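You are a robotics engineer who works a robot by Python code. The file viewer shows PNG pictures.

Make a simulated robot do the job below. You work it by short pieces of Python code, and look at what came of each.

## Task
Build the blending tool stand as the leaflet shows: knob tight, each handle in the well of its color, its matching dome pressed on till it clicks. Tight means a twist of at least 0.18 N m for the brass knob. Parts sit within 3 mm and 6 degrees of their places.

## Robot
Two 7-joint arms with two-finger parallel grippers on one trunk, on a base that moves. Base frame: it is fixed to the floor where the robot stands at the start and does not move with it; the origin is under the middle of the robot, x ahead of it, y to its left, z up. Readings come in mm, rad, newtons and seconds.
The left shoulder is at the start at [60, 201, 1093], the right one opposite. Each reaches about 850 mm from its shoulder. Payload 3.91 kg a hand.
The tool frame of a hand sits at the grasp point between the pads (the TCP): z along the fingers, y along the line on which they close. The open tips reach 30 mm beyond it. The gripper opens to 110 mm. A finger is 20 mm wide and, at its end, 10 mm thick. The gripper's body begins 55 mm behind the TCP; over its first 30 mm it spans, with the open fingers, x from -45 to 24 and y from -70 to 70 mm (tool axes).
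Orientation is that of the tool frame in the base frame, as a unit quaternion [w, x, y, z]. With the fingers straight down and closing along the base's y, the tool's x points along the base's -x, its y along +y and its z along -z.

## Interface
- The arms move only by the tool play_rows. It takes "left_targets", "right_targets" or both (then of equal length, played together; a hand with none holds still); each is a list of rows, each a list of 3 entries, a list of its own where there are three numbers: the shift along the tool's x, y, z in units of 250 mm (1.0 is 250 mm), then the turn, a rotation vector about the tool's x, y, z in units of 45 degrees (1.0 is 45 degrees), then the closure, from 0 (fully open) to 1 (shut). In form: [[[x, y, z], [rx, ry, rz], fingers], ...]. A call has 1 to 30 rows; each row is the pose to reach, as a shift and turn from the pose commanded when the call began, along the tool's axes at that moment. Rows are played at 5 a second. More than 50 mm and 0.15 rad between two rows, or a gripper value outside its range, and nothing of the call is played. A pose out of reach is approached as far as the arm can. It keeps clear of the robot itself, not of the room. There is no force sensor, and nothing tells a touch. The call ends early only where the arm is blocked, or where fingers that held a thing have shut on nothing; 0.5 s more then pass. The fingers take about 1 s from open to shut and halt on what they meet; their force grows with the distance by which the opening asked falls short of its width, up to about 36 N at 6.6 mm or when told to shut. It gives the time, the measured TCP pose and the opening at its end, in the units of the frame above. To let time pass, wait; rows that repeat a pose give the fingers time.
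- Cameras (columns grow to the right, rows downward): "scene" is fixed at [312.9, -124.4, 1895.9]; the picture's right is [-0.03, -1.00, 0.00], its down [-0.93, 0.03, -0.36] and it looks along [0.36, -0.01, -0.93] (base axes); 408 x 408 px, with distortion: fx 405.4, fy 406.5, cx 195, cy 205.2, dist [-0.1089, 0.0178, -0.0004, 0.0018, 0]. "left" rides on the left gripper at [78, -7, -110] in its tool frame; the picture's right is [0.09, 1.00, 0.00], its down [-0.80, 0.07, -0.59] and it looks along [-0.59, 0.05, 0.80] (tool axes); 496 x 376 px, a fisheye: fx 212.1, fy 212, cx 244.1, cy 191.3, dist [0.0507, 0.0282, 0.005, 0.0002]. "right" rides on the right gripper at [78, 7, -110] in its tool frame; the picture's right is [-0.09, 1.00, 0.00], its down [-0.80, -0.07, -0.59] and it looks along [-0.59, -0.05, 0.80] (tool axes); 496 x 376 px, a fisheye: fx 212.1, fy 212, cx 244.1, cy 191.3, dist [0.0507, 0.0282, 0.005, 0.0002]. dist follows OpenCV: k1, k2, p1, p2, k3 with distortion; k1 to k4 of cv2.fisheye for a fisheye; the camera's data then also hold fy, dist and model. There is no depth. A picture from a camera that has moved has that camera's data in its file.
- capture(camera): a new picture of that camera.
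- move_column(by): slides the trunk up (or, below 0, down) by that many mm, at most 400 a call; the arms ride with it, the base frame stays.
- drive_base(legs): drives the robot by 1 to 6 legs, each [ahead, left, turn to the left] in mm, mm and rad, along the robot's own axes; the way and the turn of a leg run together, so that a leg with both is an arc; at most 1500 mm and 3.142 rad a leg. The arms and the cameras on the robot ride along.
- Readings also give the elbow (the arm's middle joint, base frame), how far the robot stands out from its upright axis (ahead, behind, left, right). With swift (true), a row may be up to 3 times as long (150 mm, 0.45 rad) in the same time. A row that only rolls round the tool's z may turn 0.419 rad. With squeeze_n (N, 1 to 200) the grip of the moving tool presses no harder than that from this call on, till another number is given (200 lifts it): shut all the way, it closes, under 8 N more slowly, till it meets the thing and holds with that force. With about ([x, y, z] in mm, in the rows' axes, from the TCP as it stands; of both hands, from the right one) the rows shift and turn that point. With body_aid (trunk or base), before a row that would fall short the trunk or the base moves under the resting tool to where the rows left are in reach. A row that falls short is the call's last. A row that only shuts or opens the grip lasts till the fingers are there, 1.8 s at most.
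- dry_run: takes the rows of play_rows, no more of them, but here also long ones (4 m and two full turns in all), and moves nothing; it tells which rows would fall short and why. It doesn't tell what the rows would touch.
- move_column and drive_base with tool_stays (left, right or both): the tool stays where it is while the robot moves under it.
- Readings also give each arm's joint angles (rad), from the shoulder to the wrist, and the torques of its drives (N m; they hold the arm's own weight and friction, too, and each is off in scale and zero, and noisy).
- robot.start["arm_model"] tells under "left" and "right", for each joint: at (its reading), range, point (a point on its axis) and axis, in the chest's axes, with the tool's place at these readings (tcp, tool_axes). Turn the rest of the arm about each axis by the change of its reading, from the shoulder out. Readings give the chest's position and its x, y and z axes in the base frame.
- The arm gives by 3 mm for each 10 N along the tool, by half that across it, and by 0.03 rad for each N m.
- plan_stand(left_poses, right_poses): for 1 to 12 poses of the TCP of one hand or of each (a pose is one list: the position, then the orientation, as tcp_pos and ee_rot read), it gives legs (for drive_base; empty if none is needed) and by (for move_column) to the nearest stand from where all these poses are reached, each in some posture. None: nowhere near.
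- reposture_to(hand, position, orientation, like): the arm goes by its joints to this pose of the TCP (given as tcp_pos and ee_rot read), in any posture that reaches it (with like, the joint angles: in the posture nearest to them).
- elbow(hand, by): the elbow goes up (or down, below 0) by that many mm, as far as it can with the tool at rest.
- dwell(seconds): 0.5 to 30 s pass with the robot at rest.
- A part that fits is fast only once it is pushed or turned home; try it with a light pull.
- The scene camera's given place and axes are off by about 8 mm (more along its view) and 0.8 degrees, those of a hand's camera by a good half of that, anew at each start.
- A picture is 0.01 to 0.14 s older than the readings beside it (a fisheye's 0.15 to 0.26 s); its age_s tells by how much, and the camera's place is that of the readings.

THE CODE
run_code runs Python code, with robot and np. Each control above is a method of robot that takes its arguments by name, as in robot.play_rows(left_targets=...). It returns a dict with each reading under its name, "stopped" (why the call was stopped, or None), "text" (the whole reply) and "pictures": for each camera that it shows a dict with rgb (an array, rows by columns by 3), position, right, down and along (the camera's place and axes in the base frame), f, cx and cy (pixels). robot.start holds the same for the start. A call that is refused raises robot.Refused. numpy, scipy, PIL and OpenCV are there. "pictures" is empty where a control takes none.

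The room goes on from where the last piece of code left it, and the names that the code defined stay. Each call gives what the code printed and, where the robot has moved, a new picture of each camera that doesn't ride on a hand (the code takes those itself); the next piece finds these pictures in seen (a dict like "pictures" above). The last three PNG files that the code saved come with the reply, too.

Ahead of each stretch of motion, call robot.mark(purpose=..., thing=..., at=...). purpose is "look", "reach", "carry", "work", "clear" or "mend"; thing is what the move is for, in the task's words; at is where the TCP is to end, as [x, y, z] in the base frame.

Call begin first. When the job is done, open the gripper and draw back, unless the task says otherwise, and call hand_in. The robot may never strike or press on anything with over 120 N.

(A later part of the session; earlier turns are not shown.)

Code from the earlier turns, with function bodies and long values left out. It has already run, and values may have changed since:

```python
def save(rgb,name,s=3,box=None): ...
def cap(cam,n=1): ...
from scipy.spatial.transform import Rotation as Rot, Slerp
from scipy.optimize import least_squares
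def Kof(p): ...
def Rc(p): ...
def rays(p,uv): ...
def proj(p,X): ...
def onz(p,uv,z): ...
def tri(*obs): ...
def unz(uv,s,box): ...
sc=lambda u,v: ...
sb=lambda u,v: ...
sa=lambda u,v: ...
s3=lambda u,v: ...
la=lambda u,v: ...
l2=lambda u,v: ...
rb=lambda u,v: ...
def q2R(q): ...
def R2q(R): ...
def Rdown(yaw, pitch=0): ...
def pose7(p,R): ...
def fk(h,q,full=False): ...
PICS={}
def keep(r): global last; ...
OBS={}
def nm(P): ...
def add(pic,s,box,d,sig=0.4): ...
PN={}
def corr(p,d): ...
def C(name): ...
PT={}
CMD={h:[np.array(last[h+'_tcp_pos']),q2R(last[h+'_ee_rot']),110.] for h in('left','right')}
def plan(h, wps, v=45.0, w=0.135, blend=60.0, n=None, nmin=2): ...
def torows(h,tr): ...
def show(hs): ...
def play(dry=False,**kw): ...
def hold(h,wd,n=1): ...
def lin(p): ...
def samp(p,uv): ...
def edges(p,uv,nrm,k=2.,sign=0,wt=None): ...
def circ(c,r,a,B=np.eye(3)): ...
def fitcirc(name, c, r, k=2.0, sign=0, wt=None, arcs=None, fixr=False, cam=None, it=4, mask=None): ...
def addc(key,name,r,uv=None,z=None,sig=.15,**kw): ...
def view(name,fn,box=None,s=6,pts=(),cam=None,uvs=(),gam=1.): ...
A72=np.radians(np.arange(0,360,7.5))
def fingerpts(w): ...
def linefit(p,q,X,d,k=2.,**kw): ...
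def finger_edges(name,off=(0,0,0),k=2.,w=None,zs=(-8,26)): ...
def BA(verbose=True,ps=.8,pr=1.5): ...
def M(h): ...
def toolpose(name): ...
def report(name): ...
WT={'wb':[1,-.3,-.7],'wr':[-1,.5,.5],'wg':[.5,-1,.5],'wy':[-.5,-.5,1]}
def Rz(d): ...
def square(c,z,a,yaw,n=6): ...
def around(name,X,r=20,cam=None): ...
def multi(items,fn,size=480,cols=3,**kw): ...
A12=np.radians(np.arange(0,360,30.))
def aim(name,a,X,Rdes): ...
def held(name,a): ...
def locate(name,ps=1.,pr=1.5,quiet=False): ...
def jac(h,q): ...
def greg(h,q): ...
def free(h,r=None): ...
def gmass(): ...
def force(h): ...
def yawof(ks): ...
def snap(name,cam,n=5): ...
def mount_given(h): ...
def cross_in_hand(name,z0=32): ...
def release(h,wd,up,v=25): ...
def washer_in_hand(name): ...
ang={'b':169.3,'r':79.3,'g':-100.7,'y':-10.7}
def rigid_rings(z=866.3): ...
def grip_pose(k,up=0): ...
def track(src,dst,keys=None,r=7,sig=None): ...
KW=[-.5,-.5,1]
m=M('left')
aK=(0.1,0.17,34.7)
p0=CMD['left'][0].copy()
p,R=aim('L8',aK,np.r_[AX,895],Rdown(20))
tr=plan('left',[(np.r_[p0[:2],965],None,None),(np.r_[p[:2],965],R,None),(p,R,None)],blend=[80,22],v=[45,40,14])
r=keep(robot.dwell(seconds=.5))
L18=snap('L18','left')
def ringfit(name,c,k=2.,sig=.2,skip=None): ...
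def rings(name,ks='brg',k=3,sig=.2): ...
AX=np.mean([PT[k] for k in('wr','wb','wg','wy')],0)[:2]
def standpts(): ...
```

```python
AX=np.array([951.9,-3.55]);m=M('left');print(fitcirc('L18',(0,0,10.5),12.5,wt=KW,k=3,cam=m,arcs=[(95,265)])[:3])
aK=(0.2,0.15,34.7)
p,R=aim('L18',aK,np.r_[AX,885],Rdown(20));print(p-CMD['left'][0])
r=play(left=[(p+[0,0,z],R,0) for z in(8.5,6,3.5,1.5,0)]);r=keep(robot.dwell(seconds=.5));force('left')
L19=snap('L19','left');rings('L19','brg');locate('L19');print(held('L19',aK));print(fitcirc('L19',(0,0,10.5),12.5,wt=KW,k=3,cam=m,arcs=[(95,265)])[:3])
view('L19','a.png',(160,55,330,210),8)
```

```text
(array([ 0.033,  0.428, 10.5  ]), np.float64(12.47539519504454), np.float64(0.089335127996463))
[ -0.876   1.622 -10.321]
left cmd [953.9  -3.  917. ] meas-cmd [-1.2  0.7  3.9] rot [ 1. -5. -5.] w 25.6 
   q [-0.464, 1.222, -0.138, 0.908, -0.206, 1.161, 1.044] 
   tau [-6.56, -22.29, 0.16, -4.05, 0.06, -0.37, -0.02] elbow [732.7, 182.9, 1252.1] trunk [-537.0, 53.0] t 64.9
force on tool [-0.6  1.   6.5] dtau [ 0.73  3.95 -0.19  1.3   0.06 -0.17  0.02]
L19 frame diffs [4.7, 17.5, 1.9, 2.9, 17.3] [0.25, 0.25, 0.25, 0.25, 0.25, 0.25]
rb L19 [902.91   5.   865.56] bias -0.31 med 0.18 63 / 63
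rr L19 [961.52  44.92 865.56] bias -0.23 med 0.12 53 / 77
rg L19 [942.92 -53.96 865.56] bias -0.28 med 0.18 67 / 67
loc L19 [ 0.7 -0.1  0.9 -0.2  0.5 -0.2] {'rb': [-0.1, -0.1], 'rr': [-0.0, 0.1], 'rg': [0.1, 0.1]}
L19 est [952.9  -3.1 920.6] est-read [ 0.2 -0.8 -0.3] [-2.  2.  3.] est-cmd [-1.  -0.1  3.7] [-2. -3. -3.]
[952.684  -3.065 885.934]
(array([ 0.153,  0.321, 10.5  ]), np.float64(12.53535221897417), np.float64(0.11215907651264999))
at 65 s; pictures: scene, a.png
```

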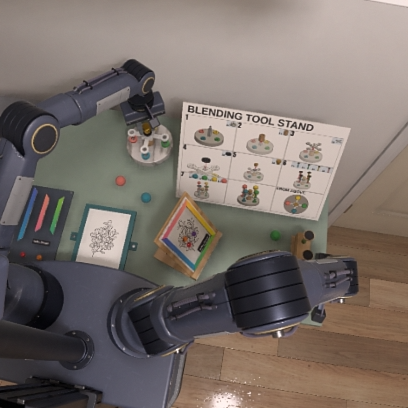

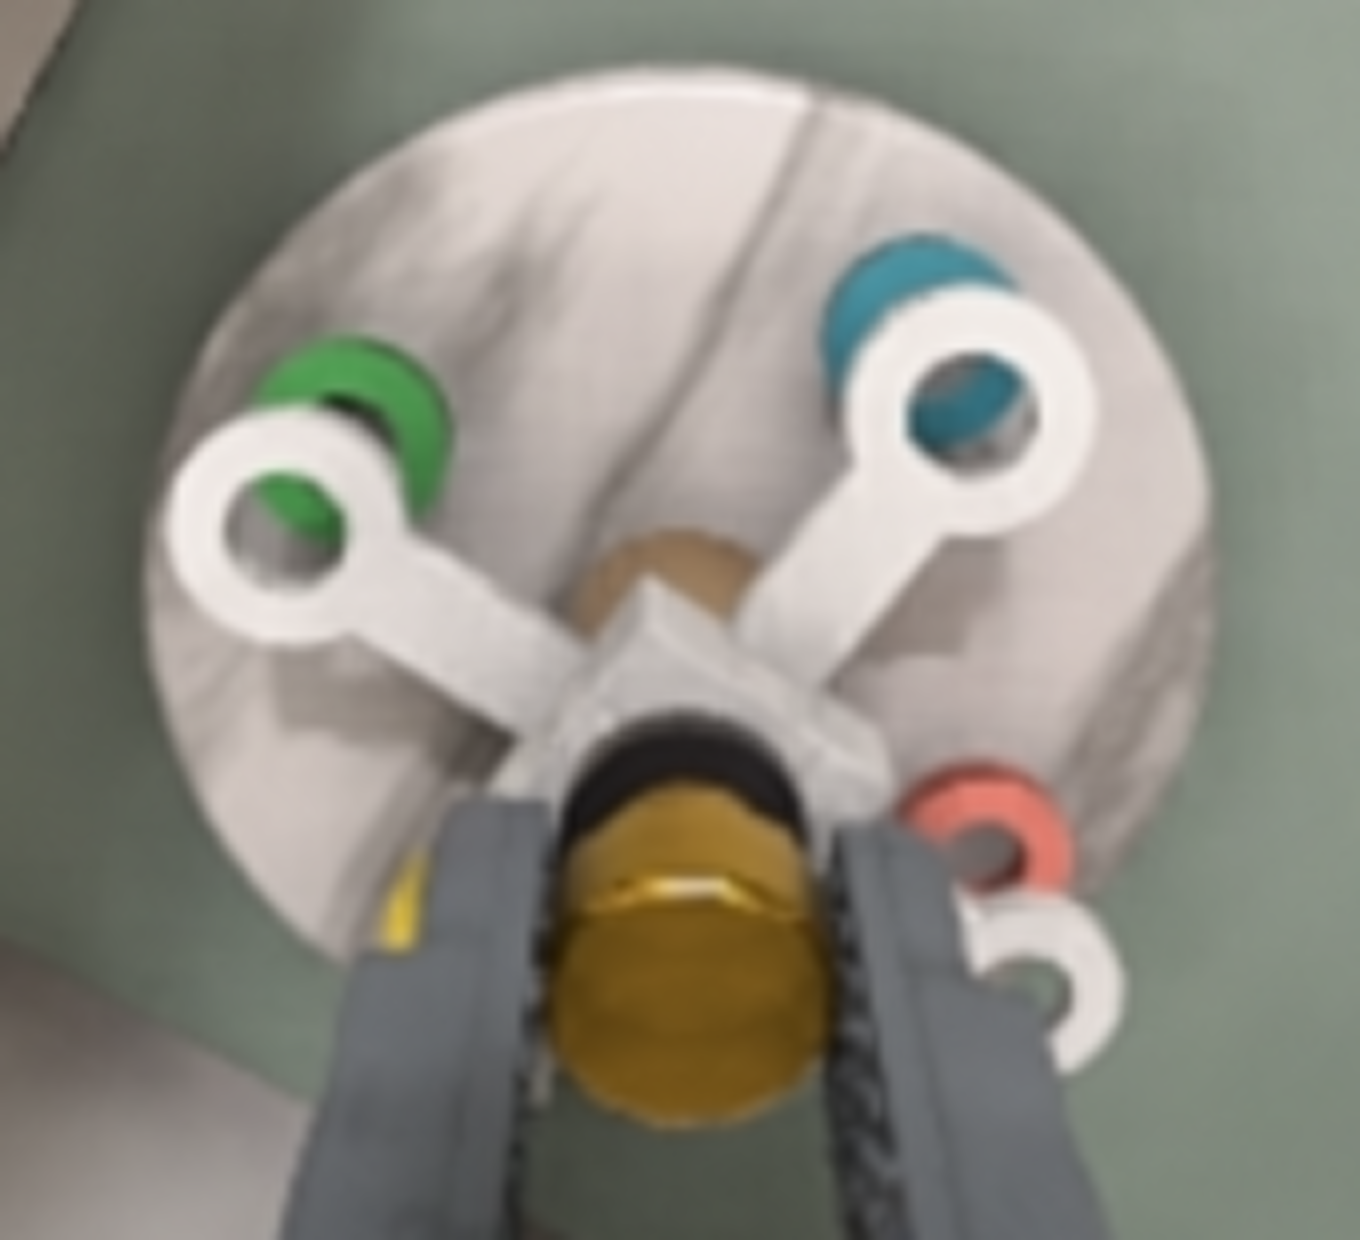

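```python
def turn(h,deg,wd=None,step=18.,p=None):
    p0,R0_,w0=CMD[h];p=p0 if p is None else p;L=abs(deg)/step;k=int(np.ceil(L+1.5));ta=min(1.5,k/2);t=np.arange(1,k+1.);vm=1/(k-ta)
    u=np.where(t<ta,vm*t*t/(2*ta),np.where(t>k-ta,1-vm*(k-t)**2/(2*ta),vm*(t-ta/2)))
    return [(p.copy(),R0_@Rot.from_euler('z',deg*x,degrees=True).as_matrix(),w0 if wd is None else wd) for x in u]
robot.mark(purpose='work',thing='brass knob',at=[952,-4,917])
p=CMD['left'][0]+[-.6,-.35,-.3]
r=play(left=[(p,CMD['left'][1],0)]+turn('left',175,p=p,step=15));force('left')
L20=snap('L20','left');save(L20['rgb'],'a.png',3)
print(fitcirc('L20',(0,0,10.5),12.5,wt=KW,k=3,cam=m,arcs=[(95,265)])[:3])
rings('L20','yr');locate('L20');print(held('L20',aK))
```

```text
left cmd [953.3  -3.3 916.7] meas-cmd [-3.3 -1.2  3.4] rot [-3.  1. -1.] w 25.6 
   q [-0.246, 1.244, 0.387, 0.918, -0.724, 1.258, -1.787] 
   tau [-4.41, -24.78, 0.51, -3.67, -0.99, 0.17, -0.11] elbow [770.0, 235.3, 1220.5] trunk [-537.0, 53.0] t 68.8
force on tool [-2.4 -3.3  4.9] dtau [ 3.16  1.9  -2.08  0.38 -0.83  0.25 -0.06]
L20 frame diffs [42.5, 27.1, 32.1, 17.5, 13.7] [0.247, 0.247, 0.247, 0.247, 0.247, 0.247]
(array([-0.35 , -0.467, 10.5  ]), np.float64(12.551337996633313), np.float64(0.23581736233608674))
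ry L20 [989.1  -24.03 865.56] bias 12.38 med 0.11 15 / 65
rr L20 [960.8   45.57 865.56] bias -0.19 med 0.2 66 / 66
loc L20 [-0.7 -2.6  4.3  0.2  0.3 -2. ] {'rr': [0.2, 0.6], 'ry': [-0.2, -17.9]}
L20 est [946.1  -2.3 914.7] est-read [-3.9  2.2 -5.4] [ 1. -3.  3.] est-cmd [-7.2  1.  -1.9] [-1. -2.  2.]
[946.314  -2.45  880.022]
at 69 s; pictures: scene, a.png
```

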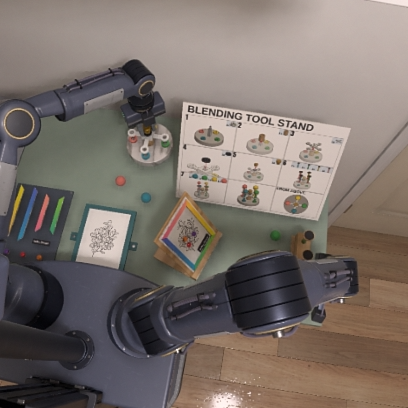

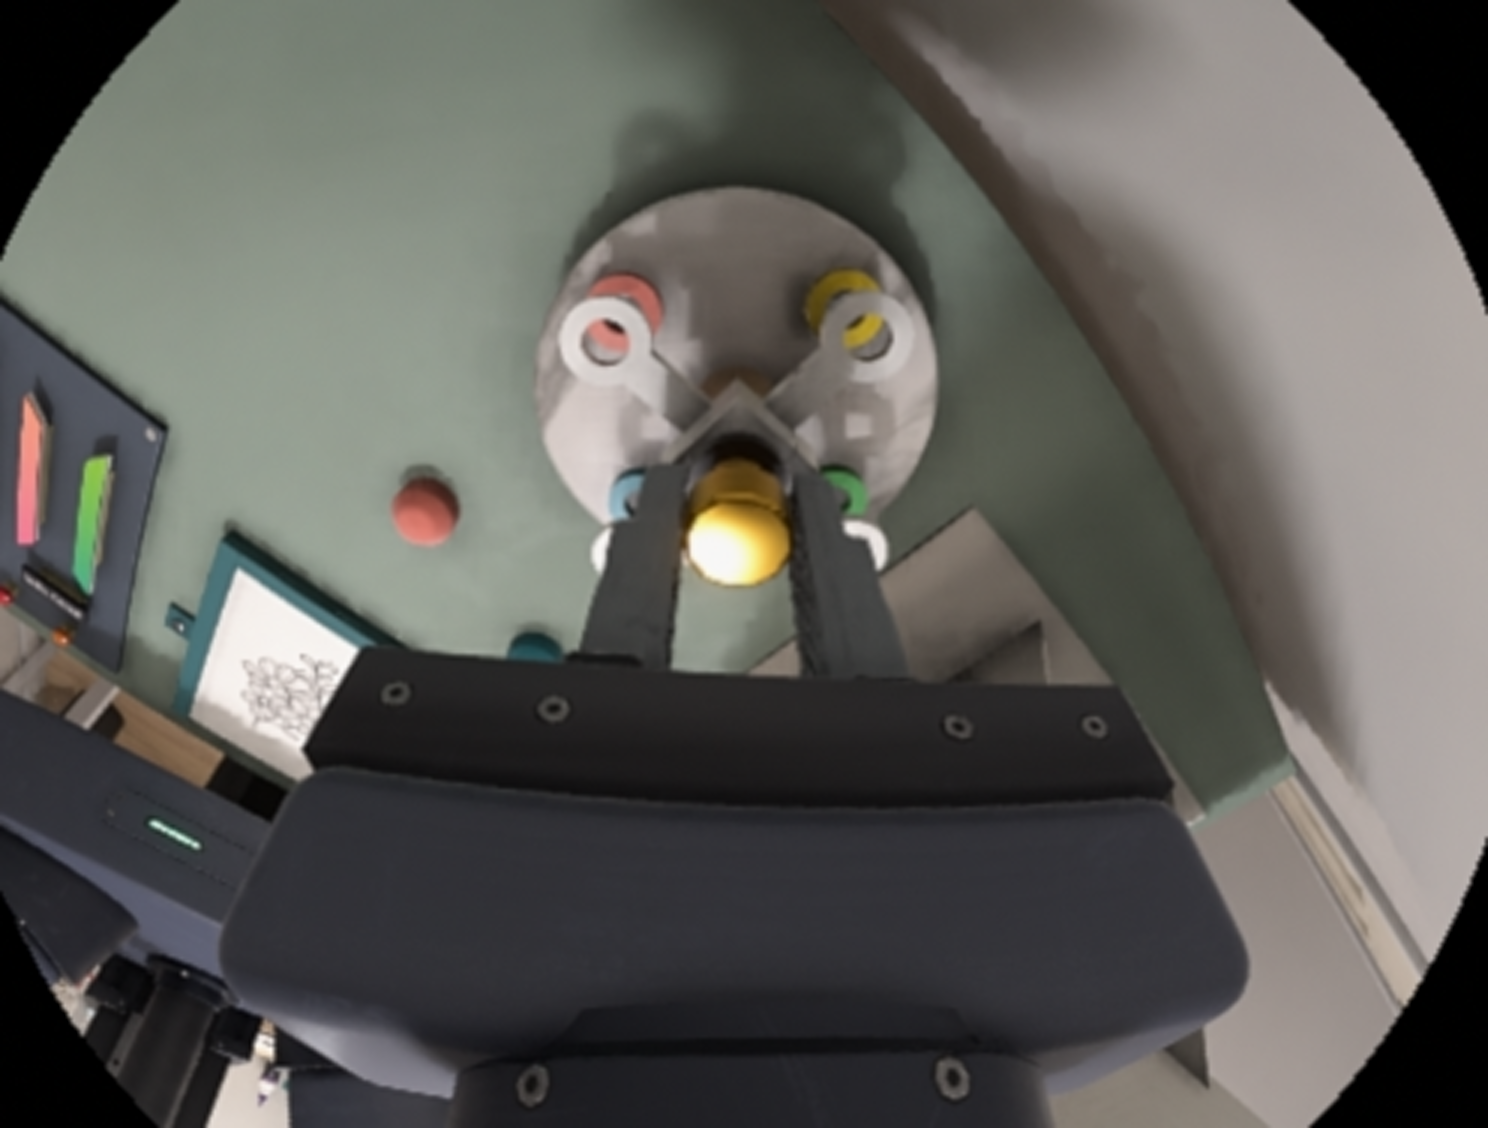

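```python
del OBS['ry']['L20'];PN.pop('L20')
add('L20',3,(0,0),dict(foot=(973,508,.6),rivet=(151,434),tab2=(181,627,.6)),.4)
addc('wy','L20',12.5,wt=WT['wy'],k=3,arcs=[(-30,130)],fixr=True,sig=.4);addc('wr','L20',12.6,wt=WT['wr'],k=3,arcs=[(-70,70)],fixr=True,sig=.4)
locate('L20');print(held('L20',aK))
view('L20','a.png',(160,55,330,210),8,standpts());view('L20','b.png',(200,115,290,205),12,gam=.6)
```

```text
wy L20 [996.6 -14.9 829.8] r 12.5 rms 0.2 40
wr L20 [960.3  46.  829.8] r 12.6 rms 0.06 35
loc L20 [ -1.2  -1.5  -1.3   0.9  27.4 -42.8] {'tab2': [1.3, -0.1], 'wy': [0.3, -0.7], 'wr': [0.1, -0.0], 'rivet': [0.3, 2.0], 'rr': [-0.3, 0.0], 'foot': [1.4, -0.8]}
L20 est [950.   -3.8 919.8] est-read [ 0.   0.7 -0.3] [ 4. -2. 51.] est-cmd [-3.3 -0.5  3.2] [ 1. -1. 51.]
[950.195  -3.827 885.125]
at 69 s; pictures: a.png, b.png
```

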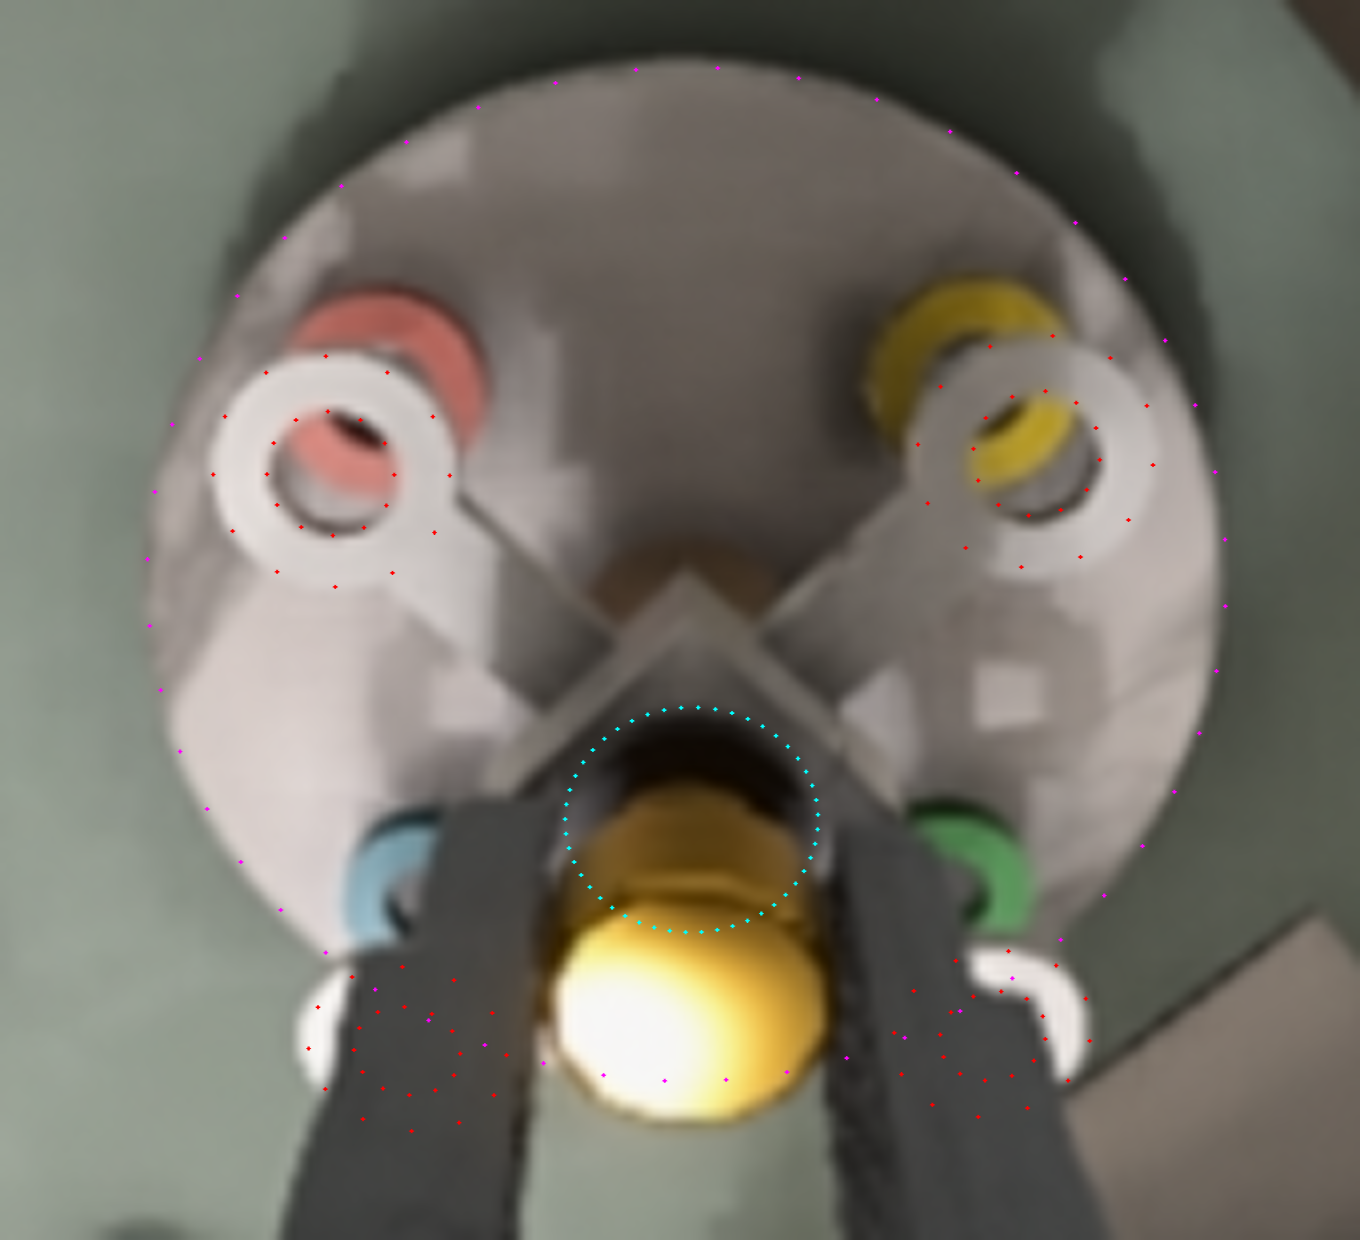

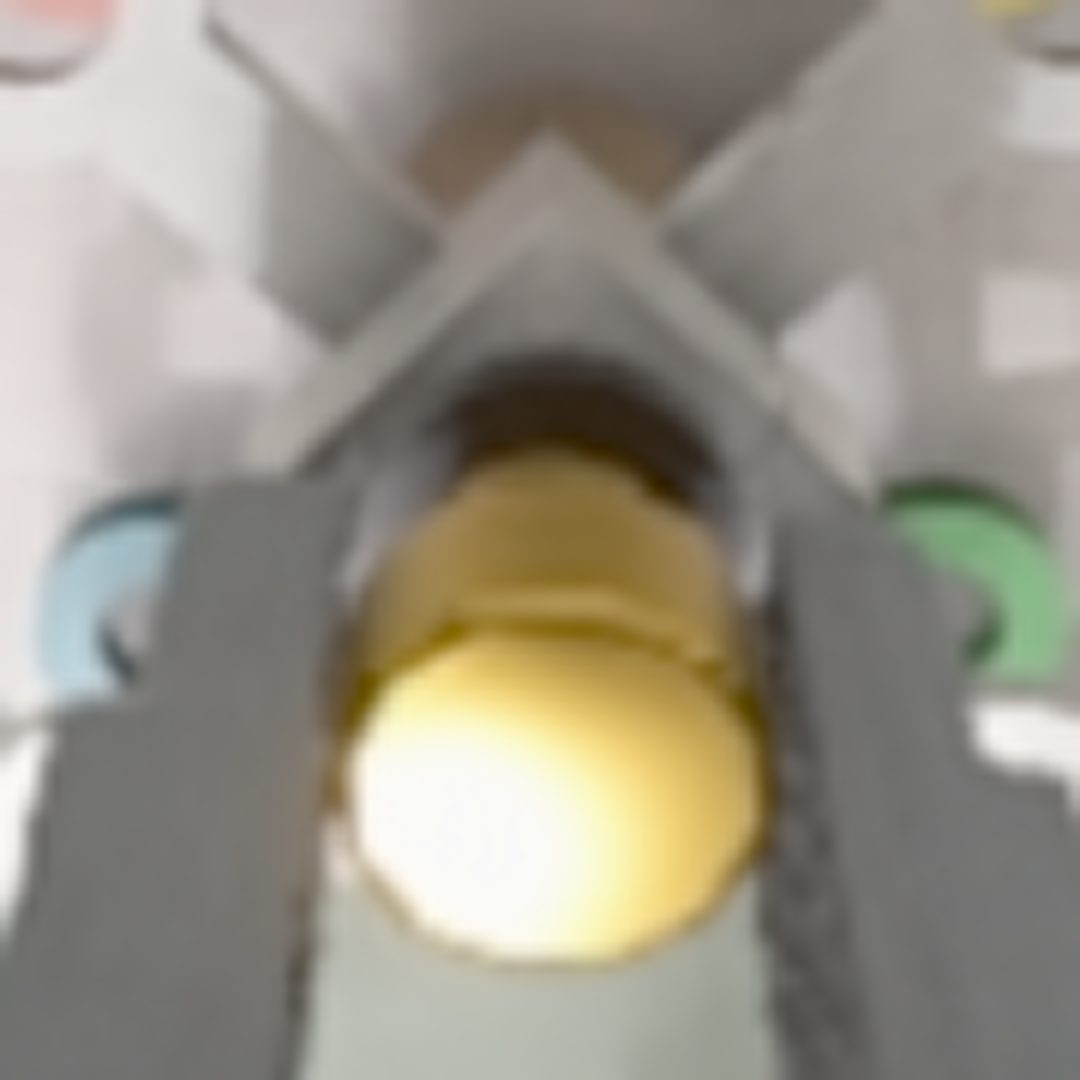

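```python
for k in OBS: OBS[k].pop('L20',None)
pK=CMD['left'][0].copy()
r=play(left=[(pK+[0,0,z],CMD['left'][1],0) for z in(1.5,2.8)]);r=keep(robot.dwell(seconds=.5));show(['left']);force('left')
L21=snap('L21','left');save(L21['rgb'],'a.png',3)
addc('rivet','L21',3,sign=-1,k=3,sig=.3);rings('L21','r')
addc('wy','L21',12.5,wt=WT['wy'],k=3,arcs=[(-30,130)],fixr=True,sig=.4);addc('wr','L21',12.6,wt=WT['wr'],k=3,arcs=[(-70,70)],fixr=True,sig=.4)
S3=snap('S3','scene');view('L21','b.png',(160,55,340,210),8,standpts()+[PT['foot']])
```

```text
left cmd [953.3  -3.3 919.5] meas-cmd [-3.2 -1.1  0.6] rot [-3.  1. -5.] w 25.6 
   q [-0.246, 1.246, 0.387, 0.915, -0.723, 1.262, -1.792] 
   tau [-4.85, -29.98, 0.75, -5.18, -1.13, 0.3, -0.12] elbow [770.0, 235.3, 1220.5] trunk [-537.0, 53.0] t 69.4
left cmd [953.3  -3.3 919.5] meas-cmd [-3.2 -1.1  0.6] rot [-3.  1. -5.] w 25.6 
   q [-0.246, 1.246, 0.389, 0.915, -0.723, 1.262, -1.792] 
   tau [-5.02, -28.97, 0.56, -5.31, -1.25, 0.23, -0.05] elbow [770.0, 235.3, 1220.5] trunk [-537.0, 53.0] t 69.9
force on tool [-3.4 -4.7 -1.5] dtau [ 2.55 -2.28 -2.03 -1.27 -1.09  0.31  0.  ]
L21 frame diffs [19.1, 9.7, 16.0, 18.6, 5.3] [0.237, 0.237, 0.237, 0.237, 0.237, 0.237]
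rivet L21 [793.8 228.2 805.4] r 3.03 rms 0.11 72
rr L21 [958.66  45.14 865.56] bias 0.17 med 0.25 66 / 66
wy L21 [998.5 -13.2 829.8] r 12.5 rms 0.24 40
wr L21 [958.6  45.6 829.8] r 12.6 rms 0.08 35
S3 frame diffs [1.5, 1.5, 1.5, 1.5, 1.5] [0.042, 0.042, 0.042, 0.042, 0.042, 0.042]
at 70 s; pictures: scene, a.png, b.png
```

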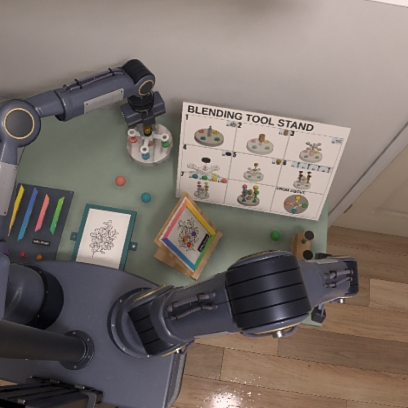

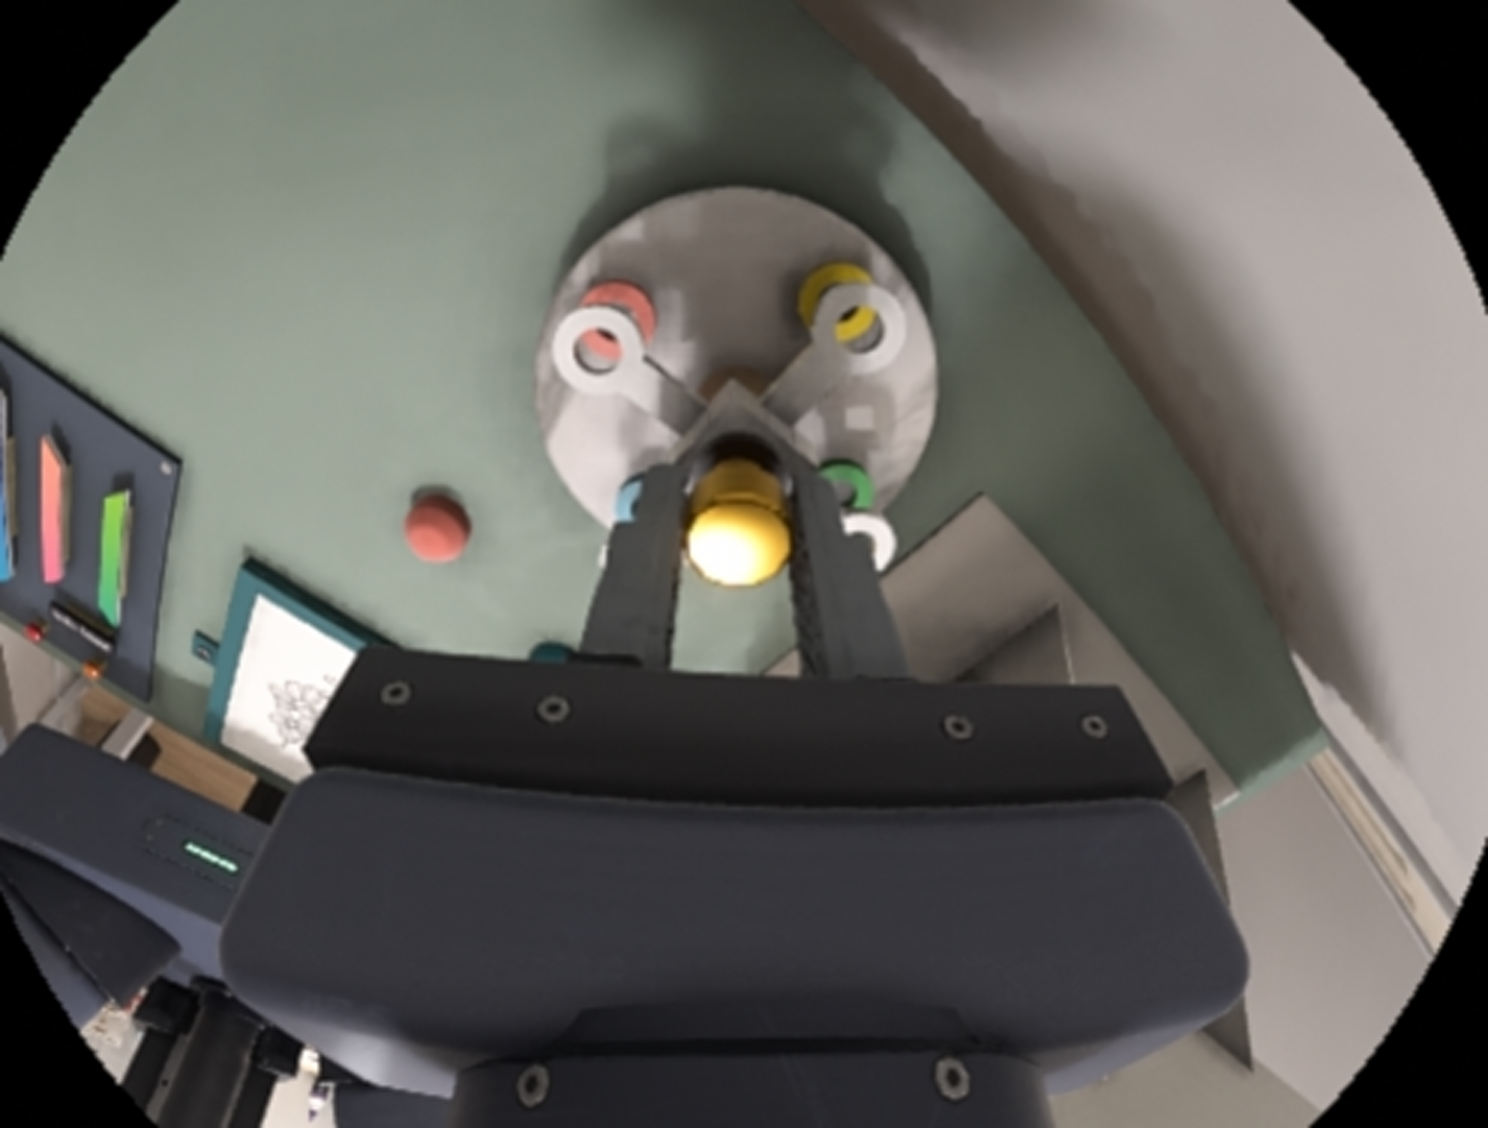

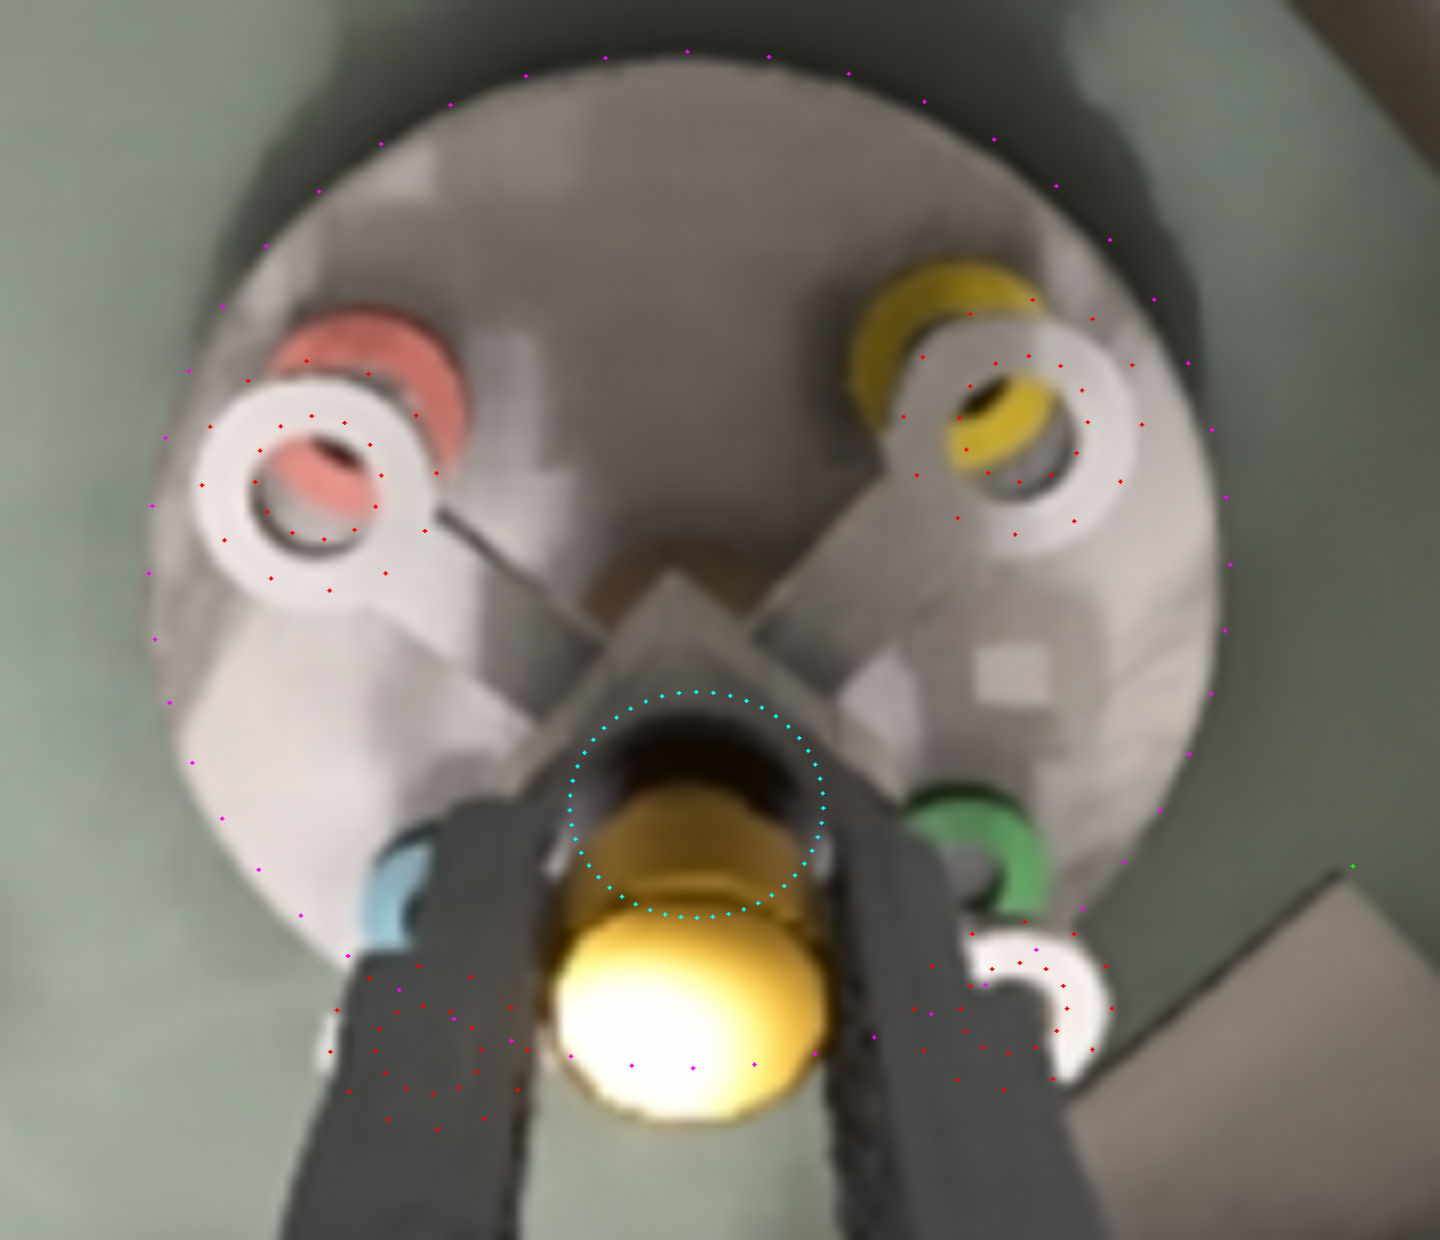

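```python
add('L21',8,(160,55),dict(foot=(1343,868)),.6);locate('L21');print(held('L21',aK))
def torows(h,tr):
    p0,R0_,_=CMD[h];out=[];prev=np.zeros(3)
    for p,R,wd in tr:
        v=Rot.from_matrix(R0_.T@R).as_rotvec();a=np.linalg.norm(v)
        if a>2:
            v2=v*(a-2*np.pi)/a
            if np.linalg.norm(v2-prev)<np.linalg.norm(v-prev): v=v2
        prev=v;out.append([(R0_.T@(p-p0)/250).tolist(),(v/(np.pi/4)).tolist(),float(np.clip(1-wd/110,0,1))])
    return out
pG=np.r_[pK[:2],914.0]
def knob_top(name):
    # height of the knob's top from its far edge, with the knob on the stand's axis
    zs=[904.,910.];o=[];q=C(name);az=np.degrees(np.arctan2(*(AX-q['position'][:2])[::-1]));d=np.array([np.cos(np.radians(az)),np.sin(np.radians(az))])
    c=fitcirc(name,np.r_[AX,907],12.5,wt=KW,k=4,arcs=[(az-75,az+75)],fixr=True)[0];u=proj(q,c)[0]
    o=[(onz(q,u,z)[:2]-AX)@d for z in zs];return zs[0]+6*o[0]/(o[0]-o[1])
print('top at start',knob_top('L19'))
r=play(left=hold('left',40)+[(pK,CMD['left'][1],40),(pG,CMD['left'][1],40)]+turn('left',-180,40,step=22,p=pG)+[(pG,CMD['left'][1]@Rot.from_euler('z',-180,degrees=True).as_matrix(),0)],squeeze_n=12);force('left')
L22=snap('L22','left');rings('L22','bg');addc('rivet','L22',3,sign=-1,k=3,sig=.3);locate('L22');print('top',knob_top('L22'))
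r=play(left=[(pG-[0,0,.8],CMD['left'][1],0)]+turn('left',180,p=pG-[0,0,.8],step=18));force('left')
L23=snap('L23','left');view('L22','a.png',(160,55,340,215),7);view('L23','b.png',(160,55,340,215),7)
```

```text
loc L21 [ 1.  -1.7 -1.7 -0.1 -0.   0.2] {'wy': [-0.0, 0.0], 'wr': [0.0, 0.2], 'rivet': [-0.1, 0.1], 'rr': [0.0, -0.2], 'foot': [0.0, 1.1]}
L21 est [951.2  -3.6 920.6] est-read [1.1 0.8 0.5] [-0.  2.  1.] est-cmd [-2.2 -0.2  1.1] [-3.  3. -4.]
[951.212  -3.718 885.871]
top at start 912.2781813869905
left cmd [953.3  -3.3 914. ] meas-cmd [-3.1  0.3  1.1] rot [ 0. -3. -1.] w 26.2 
   q [-0.468, 1.229, -0.147, 0.915, -0.197, 1.148, 1.133] 
   tau [-5.94, -26.67, -0.02, -4.4, -0.18, 0.46, -0.09] elbow [734.2, 181.5, 1247.7] trunk [-537.0, 53.0] t 75.5
force on tool [ 1.3 -2.3  0.2] dtau [ 1.4  -0.04 -0.22  0.86 -0.13  0.5  -0.04]
L22 frame diffs [12.6, 3.3, 3.2, 2.2, 19.8] [0.221, 0.221, 0.221, 0.221, 0.221, 0.221]
rb L22 [903.52   7.83 865.56] bias -0.19 med 0.17 64 / 64
rg L22 [943.37 -50.9  865.56] bias -0.19 med 0.17 65 / 65
rivet L22 [796.9 227.  805.4] r 5.72 rms 0.6 70
loc L22 [-1.8 -1.1 -1.3  0.1  1.4  1.9] {'rivet': [0.7, 0.9], 'rb': [-0.3, -0.3], 'rg': [0.1, 0.1]}
L22 est [951.4  -3.8 916.3] est-read [ 1.2 -0.8  1.2] [ 1.  3. -1.] est-cmd [-1.9 -0.5  2.3] [ 1.  1. -2.]
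top 912.0154615044679
left cmd [953.3  -3.3 913.2] meas-cmd [-2.8  0.1  2.8] rot [-0. -1. -3.] w 26.2 
   q [-0.236, 1.257, 0.408, 0.916, -0.75, 1.26, -1.778] 
   tau [-6.24, -26.25, 1.75, -3.72, -0.32, 0.7, -0.11] elbow [769.0, 236.6, 1217.7] trunk [-537.0, 53.0] t 78.5
force on tool [ 1.2 -3.5  0. ] dtau [ 1.35  0.46 -0.92  0.22 -0.16  0.78 -0.06]
L23 frame diffs [13.6, 8.1, 10.4, 25.4, 17.6] [0.219, 0.219, 0.219, 0.219, 0.219, 0.219]
at 78 s; pictures: scene, a.png, b.png
```

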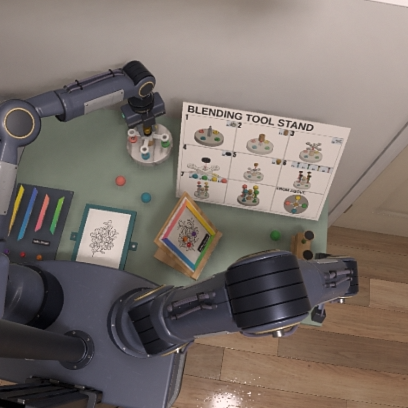

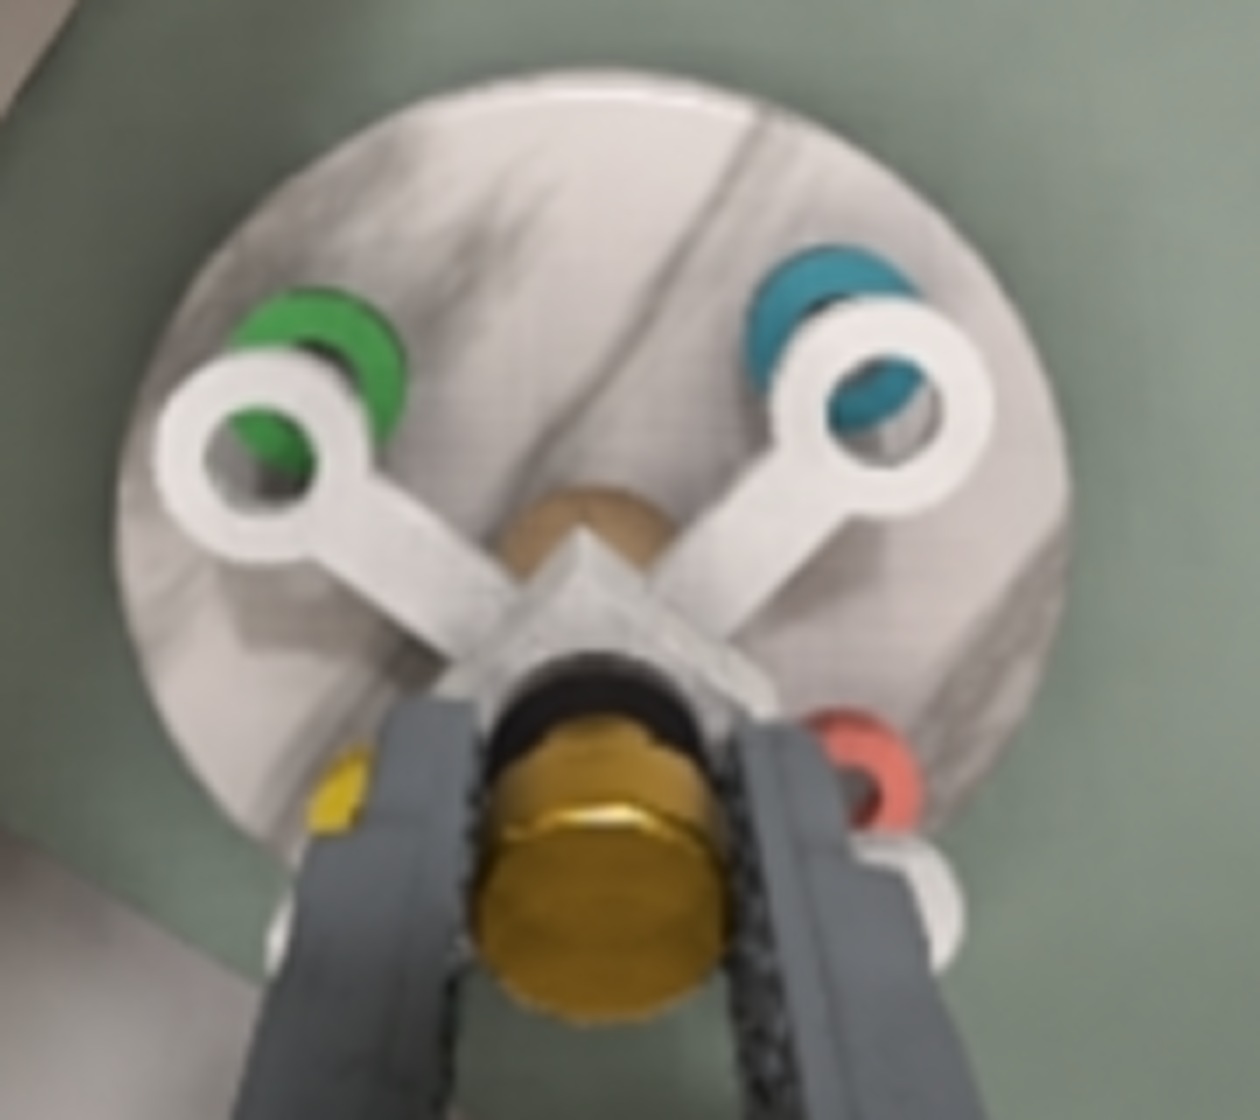

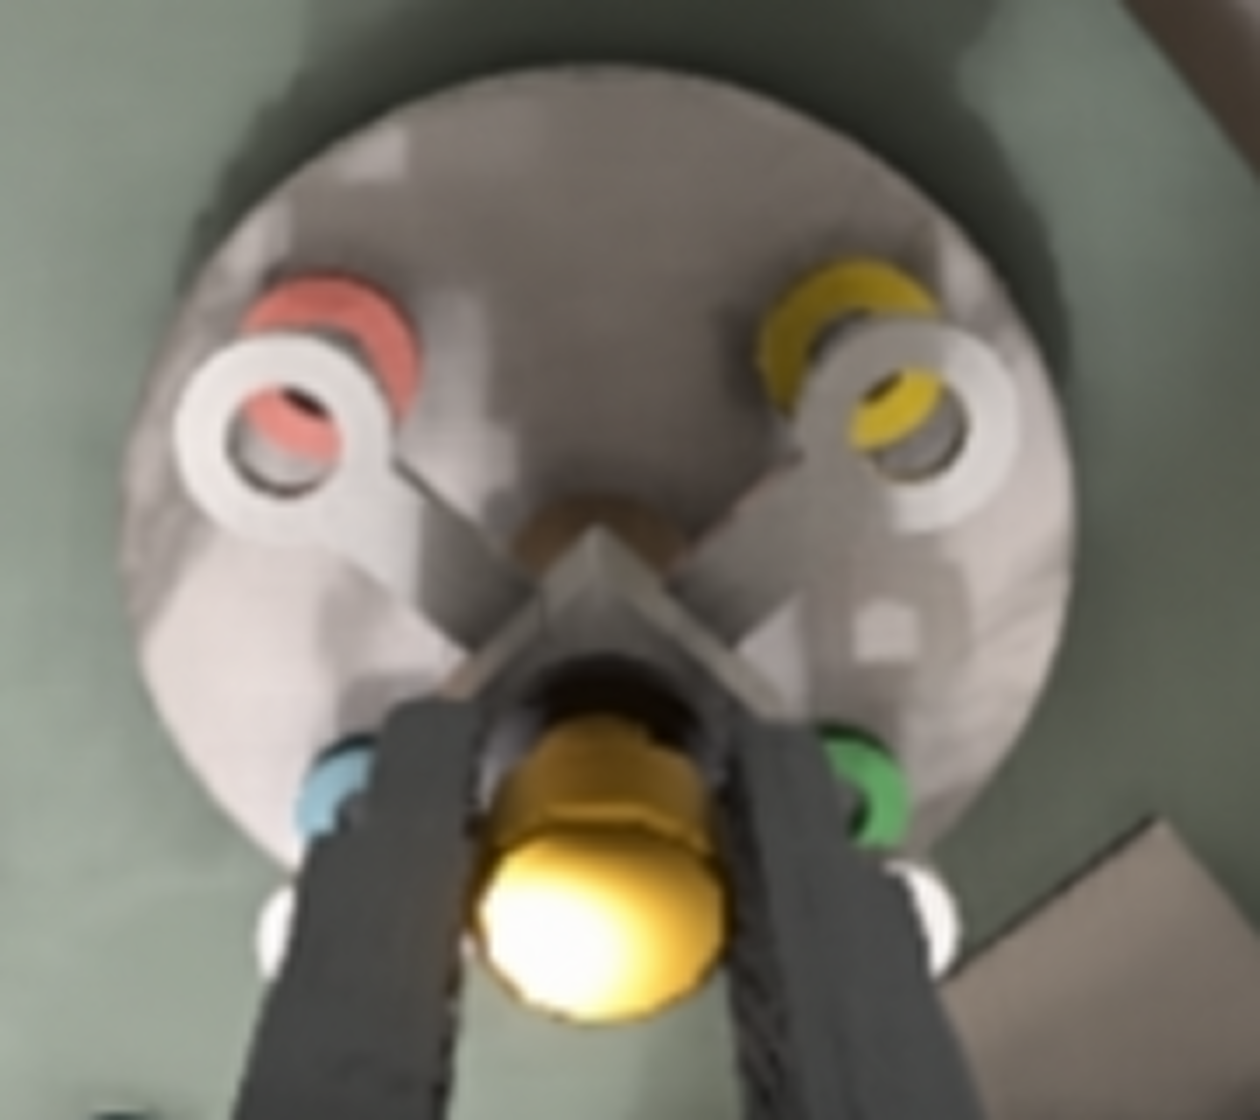

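```python
def rewind(name,z=None,deg=180):
    p=CMD['left'][0].copy()
    if z is not None: p[2]=z
    R=CMD['left'][1];tr=hold('left',38)+([(p,R,38)] if z is not None else [])+turn('left',-deg,38,step=22,p=p);tr+=[(p,tr[-1][1],0)]
    play(left=tr);force('left');snap(name,'left');rings(name,'bg')
    addc('wb',name,12.4,wt=WT['wb'],k=3,arcs=[(140,290)],fixr=True,sig=.4);addc('wg',name,12.5,wt=WT['wg'],k=3,arcs=[(90,240)],fixr=True,sig=.4)
    locate(name);print('top',knob_top(name),'gap px',knob_px(name))
def knob_px(name):
    m=M('left');c1=fitcirc(name,(0,0,5),12.5,wt=KW,k=5,cam=m,arcs=[(120,240)],fixr=True)[0];c2=fitcirc(name,(0,0,39),12.8,sign=1,k=3,cam=m,arcs=[(-55,55)],fixr=True)[0]
    # heights in the tool frame, taking both as on the tool axis
    f=lambda c:(m['position'][2]+(c[2]-m['position'][2])*m['position'][0]/(m['position'][0]-c[0]))
    return round(f(c1),2),round(f(c2),2),round(f(c2)-f(c1),2)
print(knob_px('L19'),knob_px('L22'))
rewind('L24')
view('L24','a.png',(160,55,340,215),7)
```

```text
(np.float64(11.76), np.float64(44.98), np.float64(33.22)) (np.float64(4.19), np.float64(38.24), np.float64(34.05))
left cmd [953.3  -3.3 913.2] meas-cmd [-0.9 -0.1  2.1] rot [-2. -1. -1.] w 26.1 
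   q [-0.469, 1.227, -0.157, 0.916, -0.185, 1.148, 1.127] 
   tau [-5.7, -26.64, 0.03, -4.29, -0.23, 0.41, -0.1] elbow [732.2, 182.7, 1250.1] trunk [-537.0, 53.0] t 82.9
force on tool [ 1.2 -2.3  0.6] dtau [ 1.64 -0.03 -0.12  0.98 -0.18  0.45 -0.05]
L24 frame diffs [2.6, 20.6, 9.4, 5.4, 6.1] [0.223, 0.223, 0.223, 0.223, 0.223, 0.223]
rb L24 [902.48   6.95 865.56] bias -0.15 med 0.15 64 / 64
rg L24 [942.04 -51.35 865.56] bias -0.25 med 0.14 65 / 65
wb L24 [902.2   7.5 828.6] r 12.4 rms 0.26 37
wg L24 [941.7 -51.  830.3] r 12.5 rms 0.19 38
loc L24 [-1.4 -0.  -0.6  0.1 -0.4 -0.9] {'wg': [-0.2, 0.1], 'wb': [-0.5, -0.1], 'rb': [0.1, -0.1], 'rg': [-0.0, 0.1]}
L24 est [951.8  -3.5 915.5] est-read [-0.6 -0.1  0.2] [ 0. -0.  3.] est-cmd [-1.6 -0.2  2.3] [-2. -1.  2.]
top 910.3492407739782 gap px (np.float64(5.6), np.float64(38.6), np.float64(33.0))
at 83 s; pictures: scene, a.png
```

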